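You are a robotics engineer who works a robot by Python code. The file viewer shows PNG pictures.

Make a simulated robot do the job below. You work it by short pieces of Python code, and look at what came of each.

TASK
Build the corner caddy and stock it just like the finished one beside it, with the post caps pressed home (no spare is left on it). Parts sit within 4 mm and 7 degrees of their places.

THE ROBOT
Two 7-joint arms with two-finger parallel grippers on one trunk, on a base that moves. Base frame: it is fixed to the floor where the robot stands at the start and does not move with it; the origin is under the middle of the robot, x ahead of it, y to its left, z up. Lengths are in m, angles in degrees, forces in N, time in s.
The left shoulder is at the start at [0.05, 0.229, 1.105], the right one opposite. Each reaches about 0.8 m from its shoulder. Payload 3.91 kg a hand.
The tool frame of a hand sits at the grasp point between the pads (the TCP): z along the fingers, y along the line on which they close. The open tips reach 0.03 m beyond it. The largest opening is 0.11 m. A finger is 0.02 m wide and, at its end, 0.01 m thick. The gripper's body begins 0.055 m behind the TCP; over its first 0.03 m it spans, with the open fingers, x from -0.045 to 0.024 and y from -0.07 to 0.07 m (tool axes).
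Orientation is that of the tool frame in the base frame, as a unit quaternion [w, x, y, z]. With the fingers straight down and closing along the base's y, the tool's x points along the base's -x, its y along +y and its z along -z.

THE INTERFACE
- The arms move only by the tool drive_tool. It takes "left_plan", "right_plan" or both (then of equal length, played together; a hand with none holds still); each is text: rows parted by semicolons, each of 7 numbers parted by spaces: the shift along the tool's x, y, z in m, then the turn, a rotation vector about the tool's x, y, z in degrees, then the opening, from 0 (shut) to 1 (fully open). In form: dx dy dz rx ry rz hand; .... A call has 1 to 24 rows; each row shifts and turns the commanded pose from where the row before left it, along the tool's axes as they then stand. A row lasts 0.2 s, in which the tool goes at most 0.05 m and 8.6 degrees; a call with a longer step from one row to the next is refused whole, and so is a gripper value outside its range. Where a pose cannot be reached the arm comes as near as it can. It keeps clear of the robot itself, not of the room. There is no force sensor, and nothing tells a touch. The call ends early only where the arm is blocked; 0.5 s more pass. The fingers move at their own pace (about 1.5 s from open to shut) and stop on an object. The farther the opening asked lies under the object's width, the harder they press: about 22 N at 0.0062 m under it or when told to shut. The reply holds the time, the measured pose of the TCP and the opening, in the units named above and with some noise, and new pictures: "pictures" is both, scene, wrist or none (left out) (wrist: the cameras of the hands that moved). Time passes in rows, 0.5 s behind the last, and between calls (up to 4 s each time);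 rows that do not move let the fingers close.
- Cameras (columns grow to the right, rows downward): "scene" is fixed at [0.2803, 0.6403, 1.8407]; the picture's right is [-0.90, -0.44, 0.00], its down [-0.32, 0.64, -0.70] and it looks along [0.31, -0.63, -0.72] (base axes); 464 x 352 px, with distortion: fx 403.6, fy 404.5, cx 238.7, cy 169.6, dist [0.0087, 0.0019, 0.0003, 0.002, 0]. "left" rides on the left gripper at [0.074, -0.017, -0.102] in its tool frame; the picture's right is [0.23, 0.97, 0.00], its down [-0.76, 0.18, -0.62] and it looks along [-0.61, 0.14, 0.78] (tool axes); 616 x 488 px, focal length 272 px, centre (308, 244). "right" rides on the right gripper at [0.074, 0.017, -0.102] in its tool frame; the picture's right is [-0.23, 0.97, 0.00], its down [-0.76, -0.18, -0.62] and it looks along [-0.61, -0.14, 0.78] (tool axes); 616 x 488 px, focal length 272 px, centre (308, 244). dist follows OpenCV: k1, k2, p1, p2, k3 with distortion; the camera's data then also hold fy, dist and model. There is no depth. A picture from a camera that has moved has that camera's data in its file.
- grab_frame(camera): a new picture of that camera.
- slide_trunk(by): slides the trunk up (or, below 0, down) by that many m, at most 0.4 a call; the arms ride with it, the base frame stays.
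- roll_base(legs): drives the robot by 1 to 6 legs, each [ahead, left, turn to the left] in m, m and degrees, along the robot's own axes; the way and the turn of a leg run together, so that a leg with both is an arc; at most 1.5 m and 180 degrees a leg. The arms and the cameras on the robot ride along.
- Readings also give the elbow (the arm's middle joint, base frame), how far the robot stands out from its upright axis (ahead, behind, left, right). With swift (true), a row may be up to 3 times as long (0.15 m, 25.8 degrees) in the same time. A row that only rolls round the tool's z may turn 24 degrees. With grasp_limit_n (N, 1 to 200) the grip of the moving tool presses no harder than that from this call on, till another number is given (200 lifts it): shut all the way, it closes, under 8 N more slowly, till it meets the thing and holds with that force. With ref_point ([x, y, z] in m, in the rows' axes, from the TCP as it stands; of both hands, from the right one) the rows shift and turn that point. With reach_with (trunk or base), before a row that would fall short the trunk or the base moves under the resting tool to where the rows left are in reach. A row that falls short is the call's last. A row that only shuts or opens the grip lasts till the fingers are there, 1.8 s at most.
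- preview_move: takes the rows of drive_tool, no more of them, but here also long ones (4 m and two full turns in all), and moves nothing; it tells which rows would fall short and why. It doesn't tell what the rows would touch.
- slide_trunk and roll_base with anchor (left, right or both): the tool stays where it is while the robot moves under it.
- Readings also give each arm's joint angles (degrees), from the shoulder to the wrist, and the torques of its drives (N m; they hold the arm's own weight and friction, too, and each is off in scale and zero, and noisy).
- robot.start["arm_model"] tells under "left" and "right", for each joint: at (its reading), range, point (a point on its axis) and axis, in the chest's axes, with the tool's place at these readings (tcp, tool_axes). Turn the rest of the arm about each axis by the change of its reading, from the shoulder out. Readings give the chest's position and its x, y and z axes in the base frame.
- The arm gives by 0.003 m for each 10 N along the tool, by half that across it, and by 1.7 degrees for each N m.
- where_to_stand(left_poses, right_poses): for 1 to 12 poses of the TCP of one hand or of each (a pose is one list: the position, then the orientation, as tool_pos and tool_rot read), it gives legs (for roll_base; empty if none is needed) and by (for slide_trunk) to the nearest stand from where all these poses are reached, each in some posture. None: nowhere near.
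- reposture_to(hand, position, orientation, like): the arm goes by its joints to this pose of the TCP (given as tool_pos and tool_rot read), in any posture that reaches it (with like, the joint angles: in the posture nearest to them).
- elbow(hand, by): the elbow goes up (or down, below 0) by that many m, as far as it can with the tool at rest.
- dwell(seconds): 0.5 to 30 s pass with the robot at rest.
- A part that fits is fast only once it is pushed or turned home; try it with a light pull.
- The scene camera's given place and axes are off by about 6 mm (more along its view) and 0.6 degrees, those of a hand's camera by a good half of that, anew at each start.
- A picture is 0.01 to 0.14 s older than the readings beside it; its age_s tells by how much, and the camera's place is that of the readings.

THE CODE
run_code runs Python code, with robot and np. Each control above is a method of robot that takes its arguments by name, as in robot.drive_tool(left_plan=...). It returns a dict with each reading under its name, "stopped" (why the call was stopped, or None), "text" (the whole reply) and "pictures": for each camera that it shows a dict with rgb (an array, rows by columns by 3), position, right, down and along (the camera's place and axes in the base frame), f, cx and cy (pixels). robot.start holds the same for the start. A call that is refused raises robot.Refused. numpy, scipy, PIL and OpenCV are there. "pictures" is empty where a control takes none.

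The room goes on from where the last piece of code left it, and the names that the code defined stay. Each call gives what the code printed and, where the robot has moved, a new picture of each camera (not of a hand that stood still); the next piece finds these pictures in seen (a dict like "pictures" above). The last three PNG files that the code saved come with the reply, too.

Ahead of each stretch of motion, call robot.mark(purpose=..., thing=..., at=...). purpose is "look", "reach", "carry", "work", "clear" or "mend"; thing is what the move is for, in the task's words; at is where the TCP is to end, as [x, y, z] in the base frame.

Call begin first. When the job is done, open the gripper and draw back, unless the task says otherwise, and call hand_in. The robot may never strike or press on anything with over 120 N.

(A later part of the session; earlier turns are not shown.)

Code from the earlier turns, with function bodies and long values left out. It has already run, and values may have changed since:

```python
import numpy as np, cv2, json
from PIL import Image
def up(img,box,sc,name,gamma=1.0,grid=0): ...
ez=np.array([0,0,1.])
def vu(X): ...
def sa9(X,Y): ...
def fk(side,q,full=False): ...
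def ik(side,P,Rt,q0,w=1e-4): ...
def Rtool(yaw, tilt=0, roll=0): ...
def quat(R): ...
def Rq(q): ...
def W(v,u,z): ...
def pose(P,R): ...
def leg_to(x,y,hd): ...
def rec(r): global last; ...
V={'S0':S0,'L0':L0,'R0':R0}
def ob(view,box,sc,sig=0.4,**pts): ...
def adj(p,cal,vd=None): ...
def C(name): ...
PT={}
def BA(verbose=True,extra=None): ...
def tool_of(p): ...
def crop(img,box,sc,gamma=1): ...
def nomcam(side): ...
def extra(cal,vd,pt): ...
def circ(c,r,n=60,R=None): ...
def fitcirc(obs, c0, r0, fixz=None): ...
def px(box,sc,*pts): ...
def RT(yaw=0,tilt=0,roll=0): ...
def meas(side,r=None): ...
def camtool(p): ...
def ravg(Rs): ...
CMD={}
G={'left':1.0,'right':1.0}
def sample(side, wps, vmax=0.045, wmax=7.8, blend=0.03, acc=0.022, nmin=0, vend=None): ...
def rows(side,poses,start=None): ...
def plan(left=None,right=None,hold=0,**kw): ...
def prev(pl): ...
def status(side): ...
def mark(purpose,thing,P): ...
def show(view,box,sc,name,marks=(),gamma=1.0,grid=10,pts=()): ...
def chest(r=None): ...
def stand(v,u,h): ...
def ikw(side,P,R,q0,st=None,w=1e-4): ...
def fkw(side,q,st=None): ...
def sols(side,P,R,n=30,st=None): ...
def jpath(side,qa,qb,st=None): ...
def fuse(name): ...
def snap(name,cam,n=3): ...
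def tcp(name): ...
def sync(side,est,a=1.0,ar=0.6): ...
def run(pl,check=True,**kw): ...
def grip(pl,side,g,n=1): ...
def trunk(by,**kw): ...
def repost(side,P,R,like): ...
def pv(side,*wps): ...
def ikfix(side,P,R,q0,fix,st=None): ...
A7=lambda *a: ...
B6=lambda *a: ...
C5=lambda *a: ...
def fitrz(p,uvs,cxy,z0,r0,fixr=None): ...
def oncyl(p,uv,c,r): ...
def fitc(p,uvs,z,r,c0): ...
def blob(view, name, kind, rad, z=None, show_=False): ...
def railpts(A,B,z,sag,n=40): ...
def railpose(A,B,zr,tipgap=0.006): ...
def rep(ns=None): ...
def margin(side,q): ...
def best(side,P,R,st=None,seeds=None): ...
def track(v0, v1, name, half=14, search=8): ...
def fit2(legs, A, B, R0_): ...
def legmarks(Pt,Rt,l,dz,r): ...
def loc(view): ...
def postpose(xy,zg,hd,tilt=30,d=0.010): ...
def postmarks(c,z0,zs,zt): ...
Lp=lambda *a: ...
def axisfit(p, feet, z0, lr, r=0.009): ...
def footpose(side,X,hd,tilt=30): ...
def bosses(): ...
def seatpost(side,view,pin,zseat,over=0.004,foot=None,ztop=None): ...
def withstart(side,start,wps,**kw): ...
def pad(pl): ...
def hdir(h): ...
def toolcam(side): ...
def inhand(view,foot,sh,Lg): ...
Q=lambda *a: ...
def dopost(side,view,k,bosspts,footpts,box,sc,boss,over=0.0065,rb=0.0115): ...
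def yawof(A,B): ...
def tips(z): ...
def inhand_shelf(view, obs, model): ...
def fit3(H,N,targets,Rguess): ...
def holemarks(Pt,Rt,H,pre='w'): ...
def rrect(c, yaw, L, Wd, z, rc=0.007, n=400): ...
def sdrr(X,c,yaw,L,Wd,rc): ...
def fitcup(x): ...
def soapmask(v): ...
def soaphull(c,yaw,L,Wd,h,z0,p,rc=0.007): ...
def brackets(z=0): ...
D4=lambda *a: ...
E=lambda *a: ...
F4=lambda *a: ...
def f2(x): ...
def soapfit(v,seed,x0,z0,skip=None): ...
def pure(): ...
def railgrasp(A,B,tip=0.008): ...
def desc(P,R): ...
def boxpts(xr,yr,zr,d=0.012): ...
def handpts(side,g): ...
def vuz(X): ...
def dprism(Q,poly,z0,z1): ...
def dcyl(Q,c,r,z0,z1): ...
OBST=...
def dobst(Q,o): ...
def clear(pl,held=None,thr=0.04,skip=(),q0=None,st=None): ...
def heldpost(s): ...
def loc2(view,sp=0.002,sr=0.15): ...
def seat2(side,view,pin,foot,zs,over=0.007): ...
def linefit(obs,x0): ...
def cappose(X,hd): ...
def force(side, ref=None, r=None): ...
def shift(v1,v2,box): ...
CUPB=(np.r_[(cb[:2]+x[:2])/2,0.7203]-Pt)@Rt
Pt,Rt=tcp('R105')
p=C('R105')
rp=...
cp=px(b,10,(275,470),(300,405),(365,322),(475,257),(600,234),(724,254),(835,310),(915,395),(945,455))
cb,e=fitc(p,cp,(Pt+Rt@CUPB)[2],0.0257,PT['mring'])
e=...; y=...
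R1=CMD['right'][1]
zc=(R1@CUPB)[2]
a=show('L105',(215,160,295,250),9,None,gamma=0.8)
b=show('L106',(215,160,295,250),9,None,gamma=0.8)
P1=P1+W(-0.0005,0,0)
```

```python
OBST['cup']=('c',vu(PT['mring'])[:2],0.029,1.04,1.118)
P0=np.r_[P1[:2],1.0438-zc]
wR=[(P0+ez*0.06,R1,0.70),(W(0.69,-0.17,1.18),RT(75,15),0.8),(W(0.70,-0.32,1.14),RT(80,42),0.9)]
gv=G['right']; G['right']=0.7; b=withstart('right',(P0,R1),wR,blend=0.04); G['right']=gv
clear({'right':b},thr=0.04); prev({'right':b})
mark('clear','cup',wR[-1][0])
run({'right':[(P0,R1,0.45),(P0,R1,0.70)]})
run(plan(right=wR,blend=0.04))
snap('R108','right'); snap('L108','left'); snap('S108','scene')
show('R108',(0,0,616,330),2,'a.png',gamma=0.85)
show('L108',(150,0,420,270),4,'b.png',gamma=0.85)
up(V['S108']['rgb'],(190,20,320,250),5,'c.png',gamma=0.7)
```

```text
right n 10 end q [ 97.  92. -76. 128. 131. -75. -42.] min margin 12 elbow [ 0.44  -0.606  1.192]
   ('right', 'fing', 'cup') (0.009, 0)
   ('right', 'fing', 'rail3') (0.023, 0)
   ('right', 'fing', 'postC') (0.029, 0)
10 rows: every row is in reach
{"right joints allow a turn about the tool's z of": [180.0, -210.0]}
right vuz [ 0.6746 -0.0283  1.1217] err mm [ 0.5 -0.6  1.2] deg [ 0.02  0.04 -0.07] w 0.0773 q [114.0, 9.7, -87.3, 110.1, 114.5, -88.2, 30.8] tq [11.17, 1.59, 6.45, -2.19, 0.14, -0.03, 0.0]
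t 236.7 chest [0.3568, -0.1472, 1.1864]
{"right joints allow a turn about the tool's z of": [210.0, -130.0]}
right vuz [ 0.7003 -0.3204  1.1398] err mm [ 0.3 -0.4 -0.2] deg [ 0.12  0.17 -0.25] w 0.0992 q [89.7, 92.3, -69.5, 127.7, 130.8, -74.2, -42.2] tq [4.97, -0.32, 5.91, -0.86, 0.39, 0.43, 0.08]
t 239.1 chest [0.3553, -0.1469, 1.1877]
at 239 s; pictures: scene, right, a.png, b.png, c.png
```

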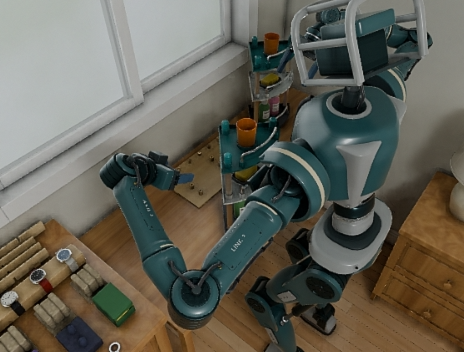

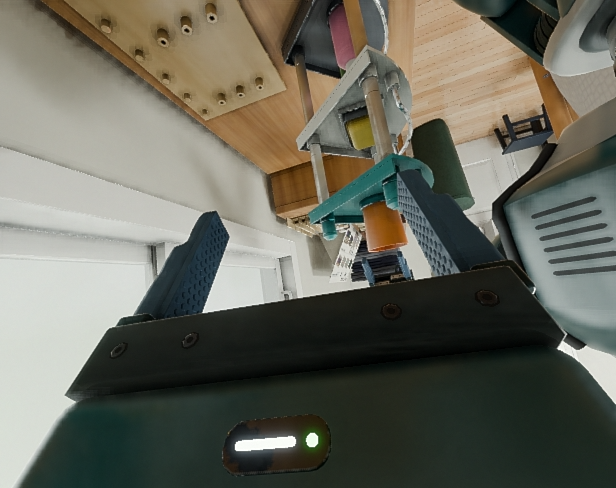

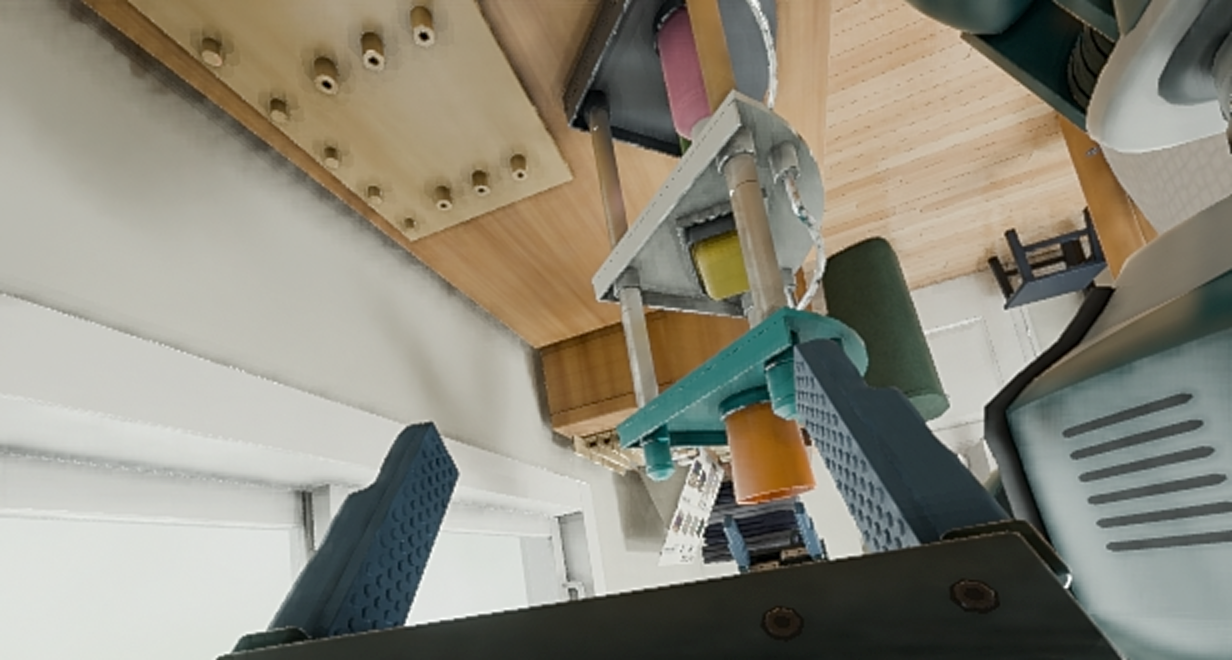

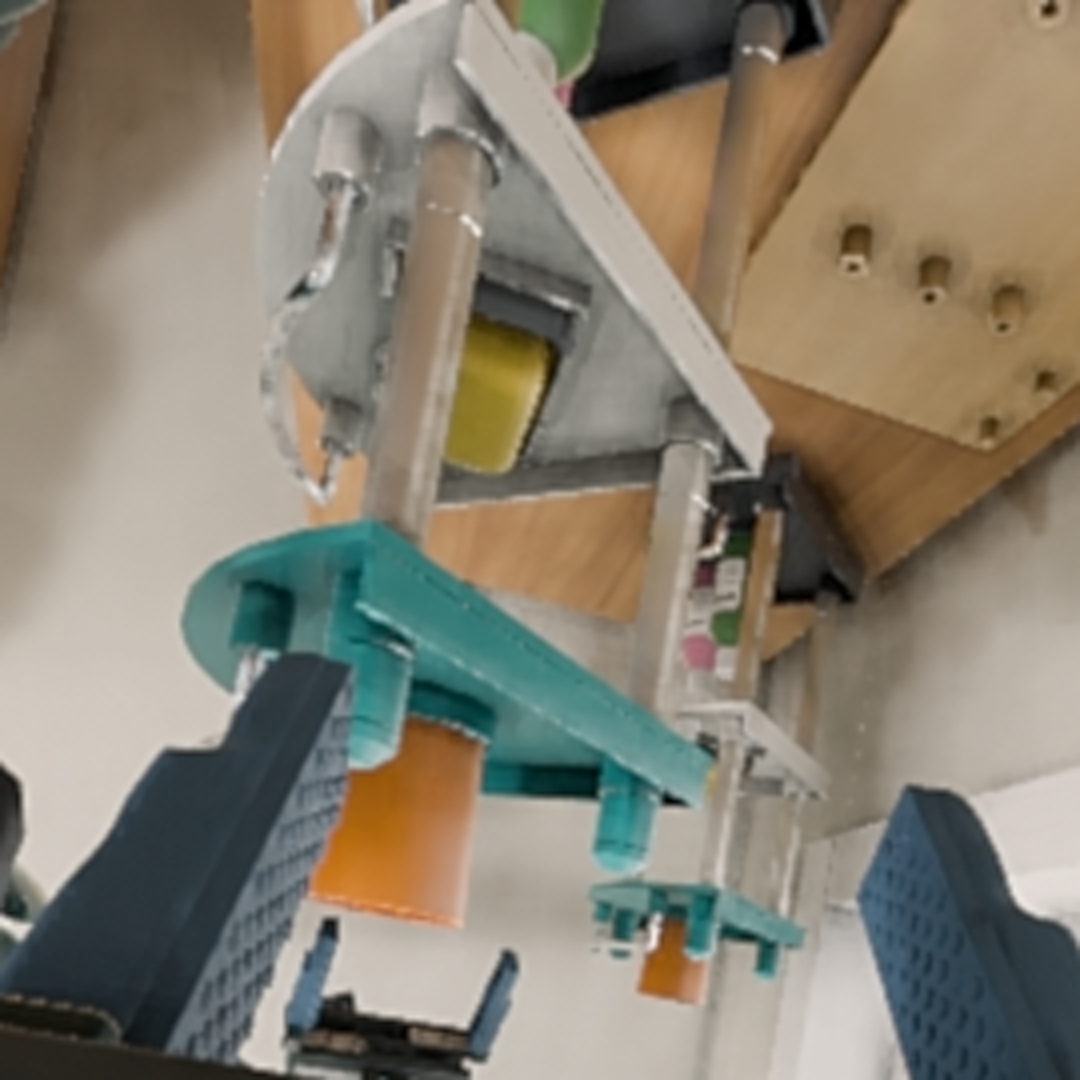

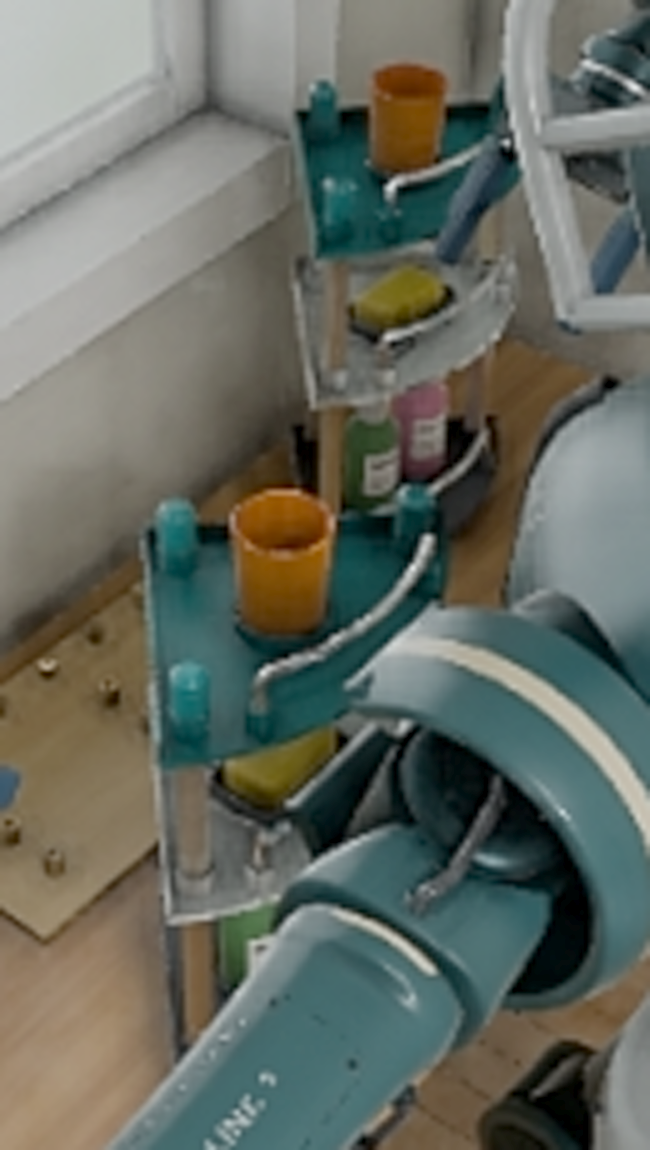

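```python
mk=[circ(PT['mt'+k]+ez*0.0295,0.0058,16) for k in 'ABC']+[(circ(np.r_[PT['mring'][:2],1.1167],0.0289,40),(0,255,0))]+[(circ(PT['mw'+k]+W(0.0012,0,0.0005),0.0115,20),(255,255,0)) for k in 'ABC']
a=show('R108',(285,40,425,265),5,None,marks=mk,gamma=0.85); b=show('L108',(210,15,350,240),5,None,marks=mk,gamma=0.85)
Image.fromarray(np.hstack([a,b])).save('a.png')
a=show('R108',(350,60,415,110),12,None,gamma=0.9); b=show('L108',(222,15,287,65),12,None,gamma=0.9)
Image.fromarray(np.hstack([a,b])).save('b.png')
for n,bx in {'board':(400,10,520,50),'white near':(245,5,285,45),'teal B':(222,128,262,156),'teal C':(285,170,325,192)}.items():
    print(n,shift('L77','L108',bx))
```

```text
board [-1.15  0.42  0.89]
white near [-0.23  1.21  0.96]
teal B [0.29 0.94 0.96]
teal C [ 0.33 -0.04  0.92]
at 239 s; pictures: a.png, b.png
```

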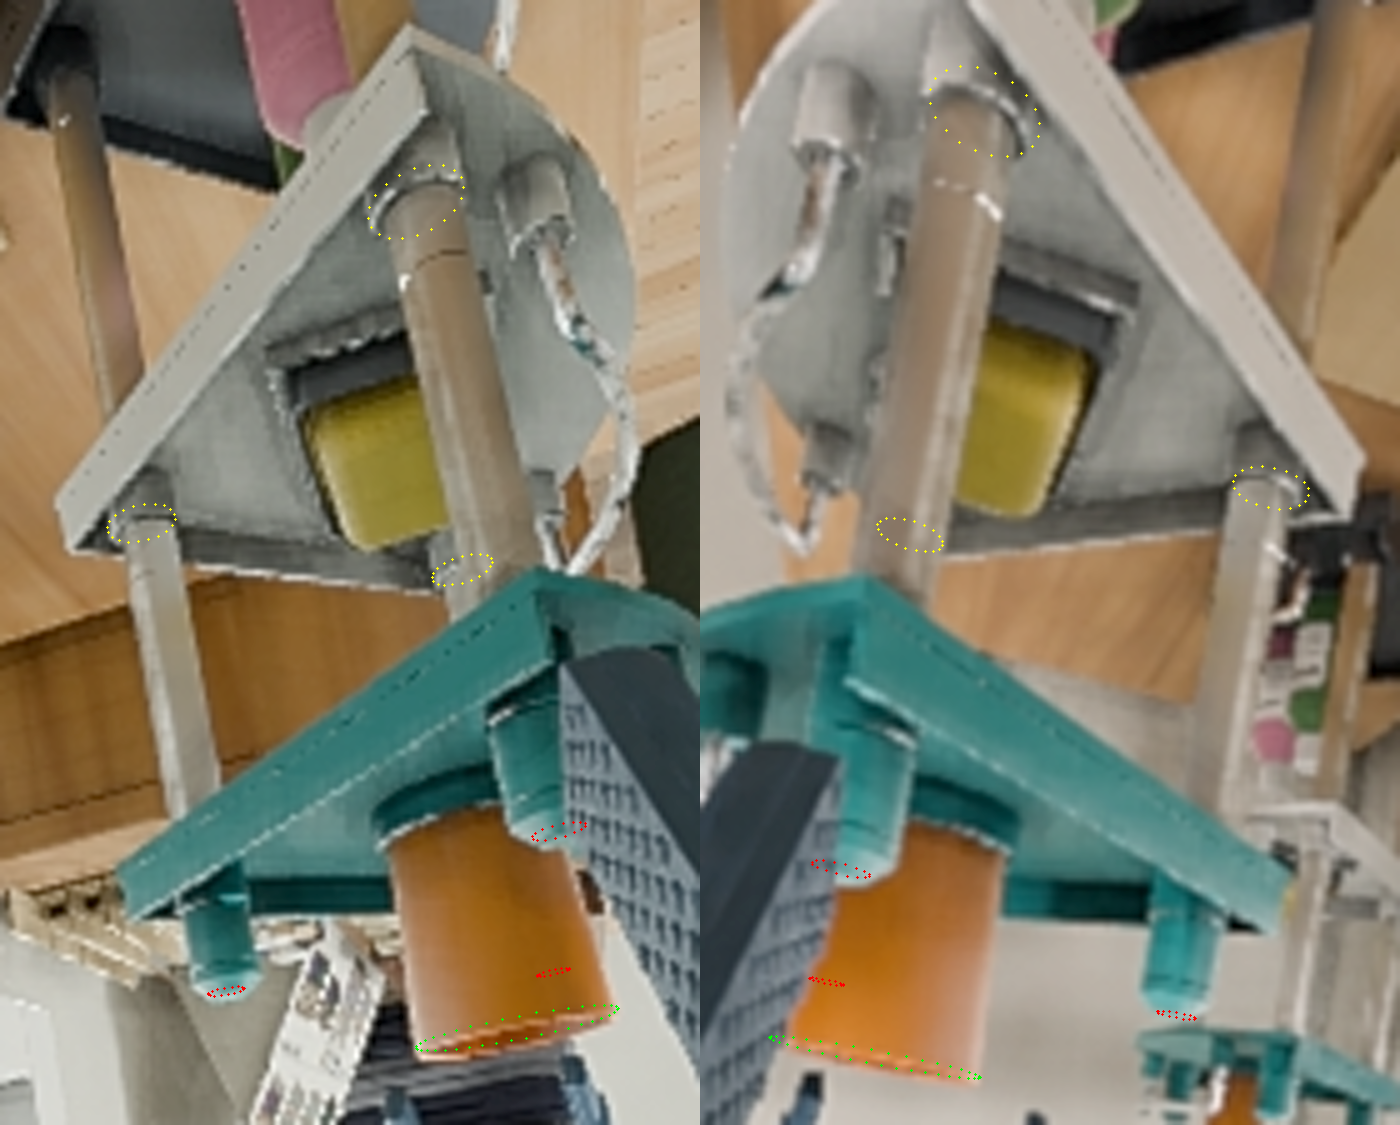

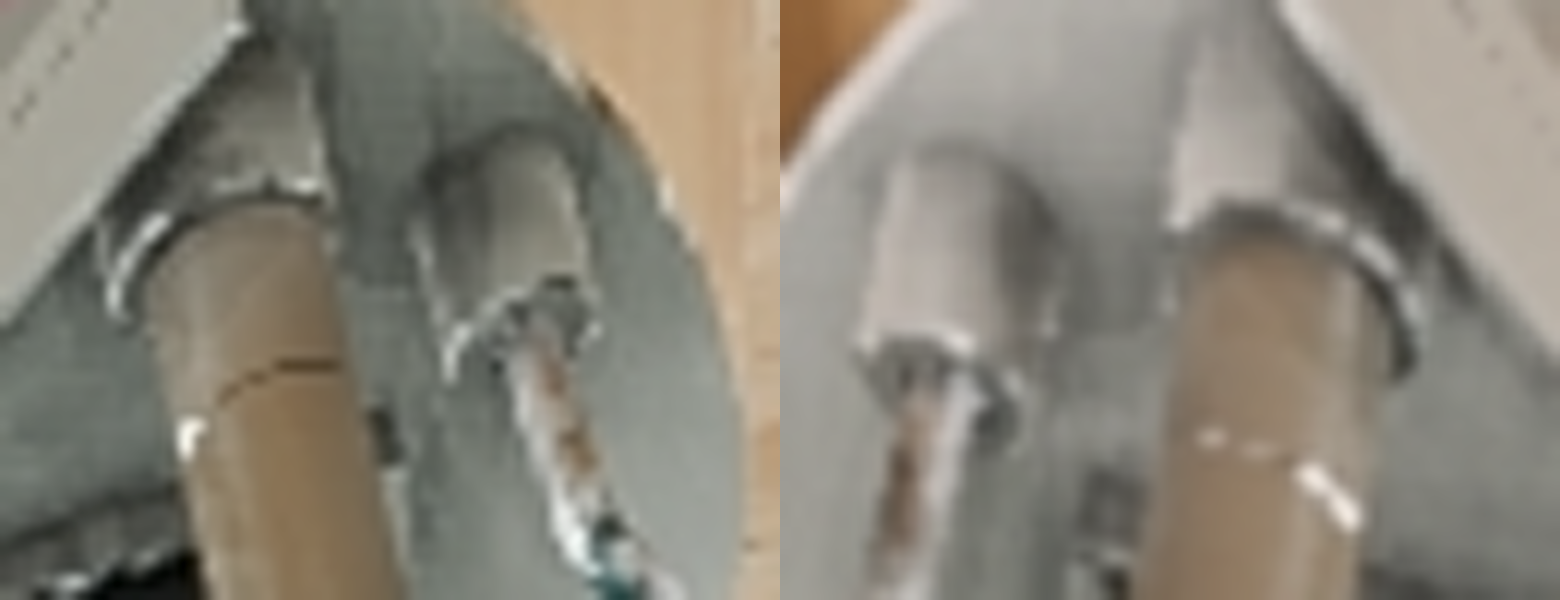

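Request:
hand_in()

```text
Handed in.
```

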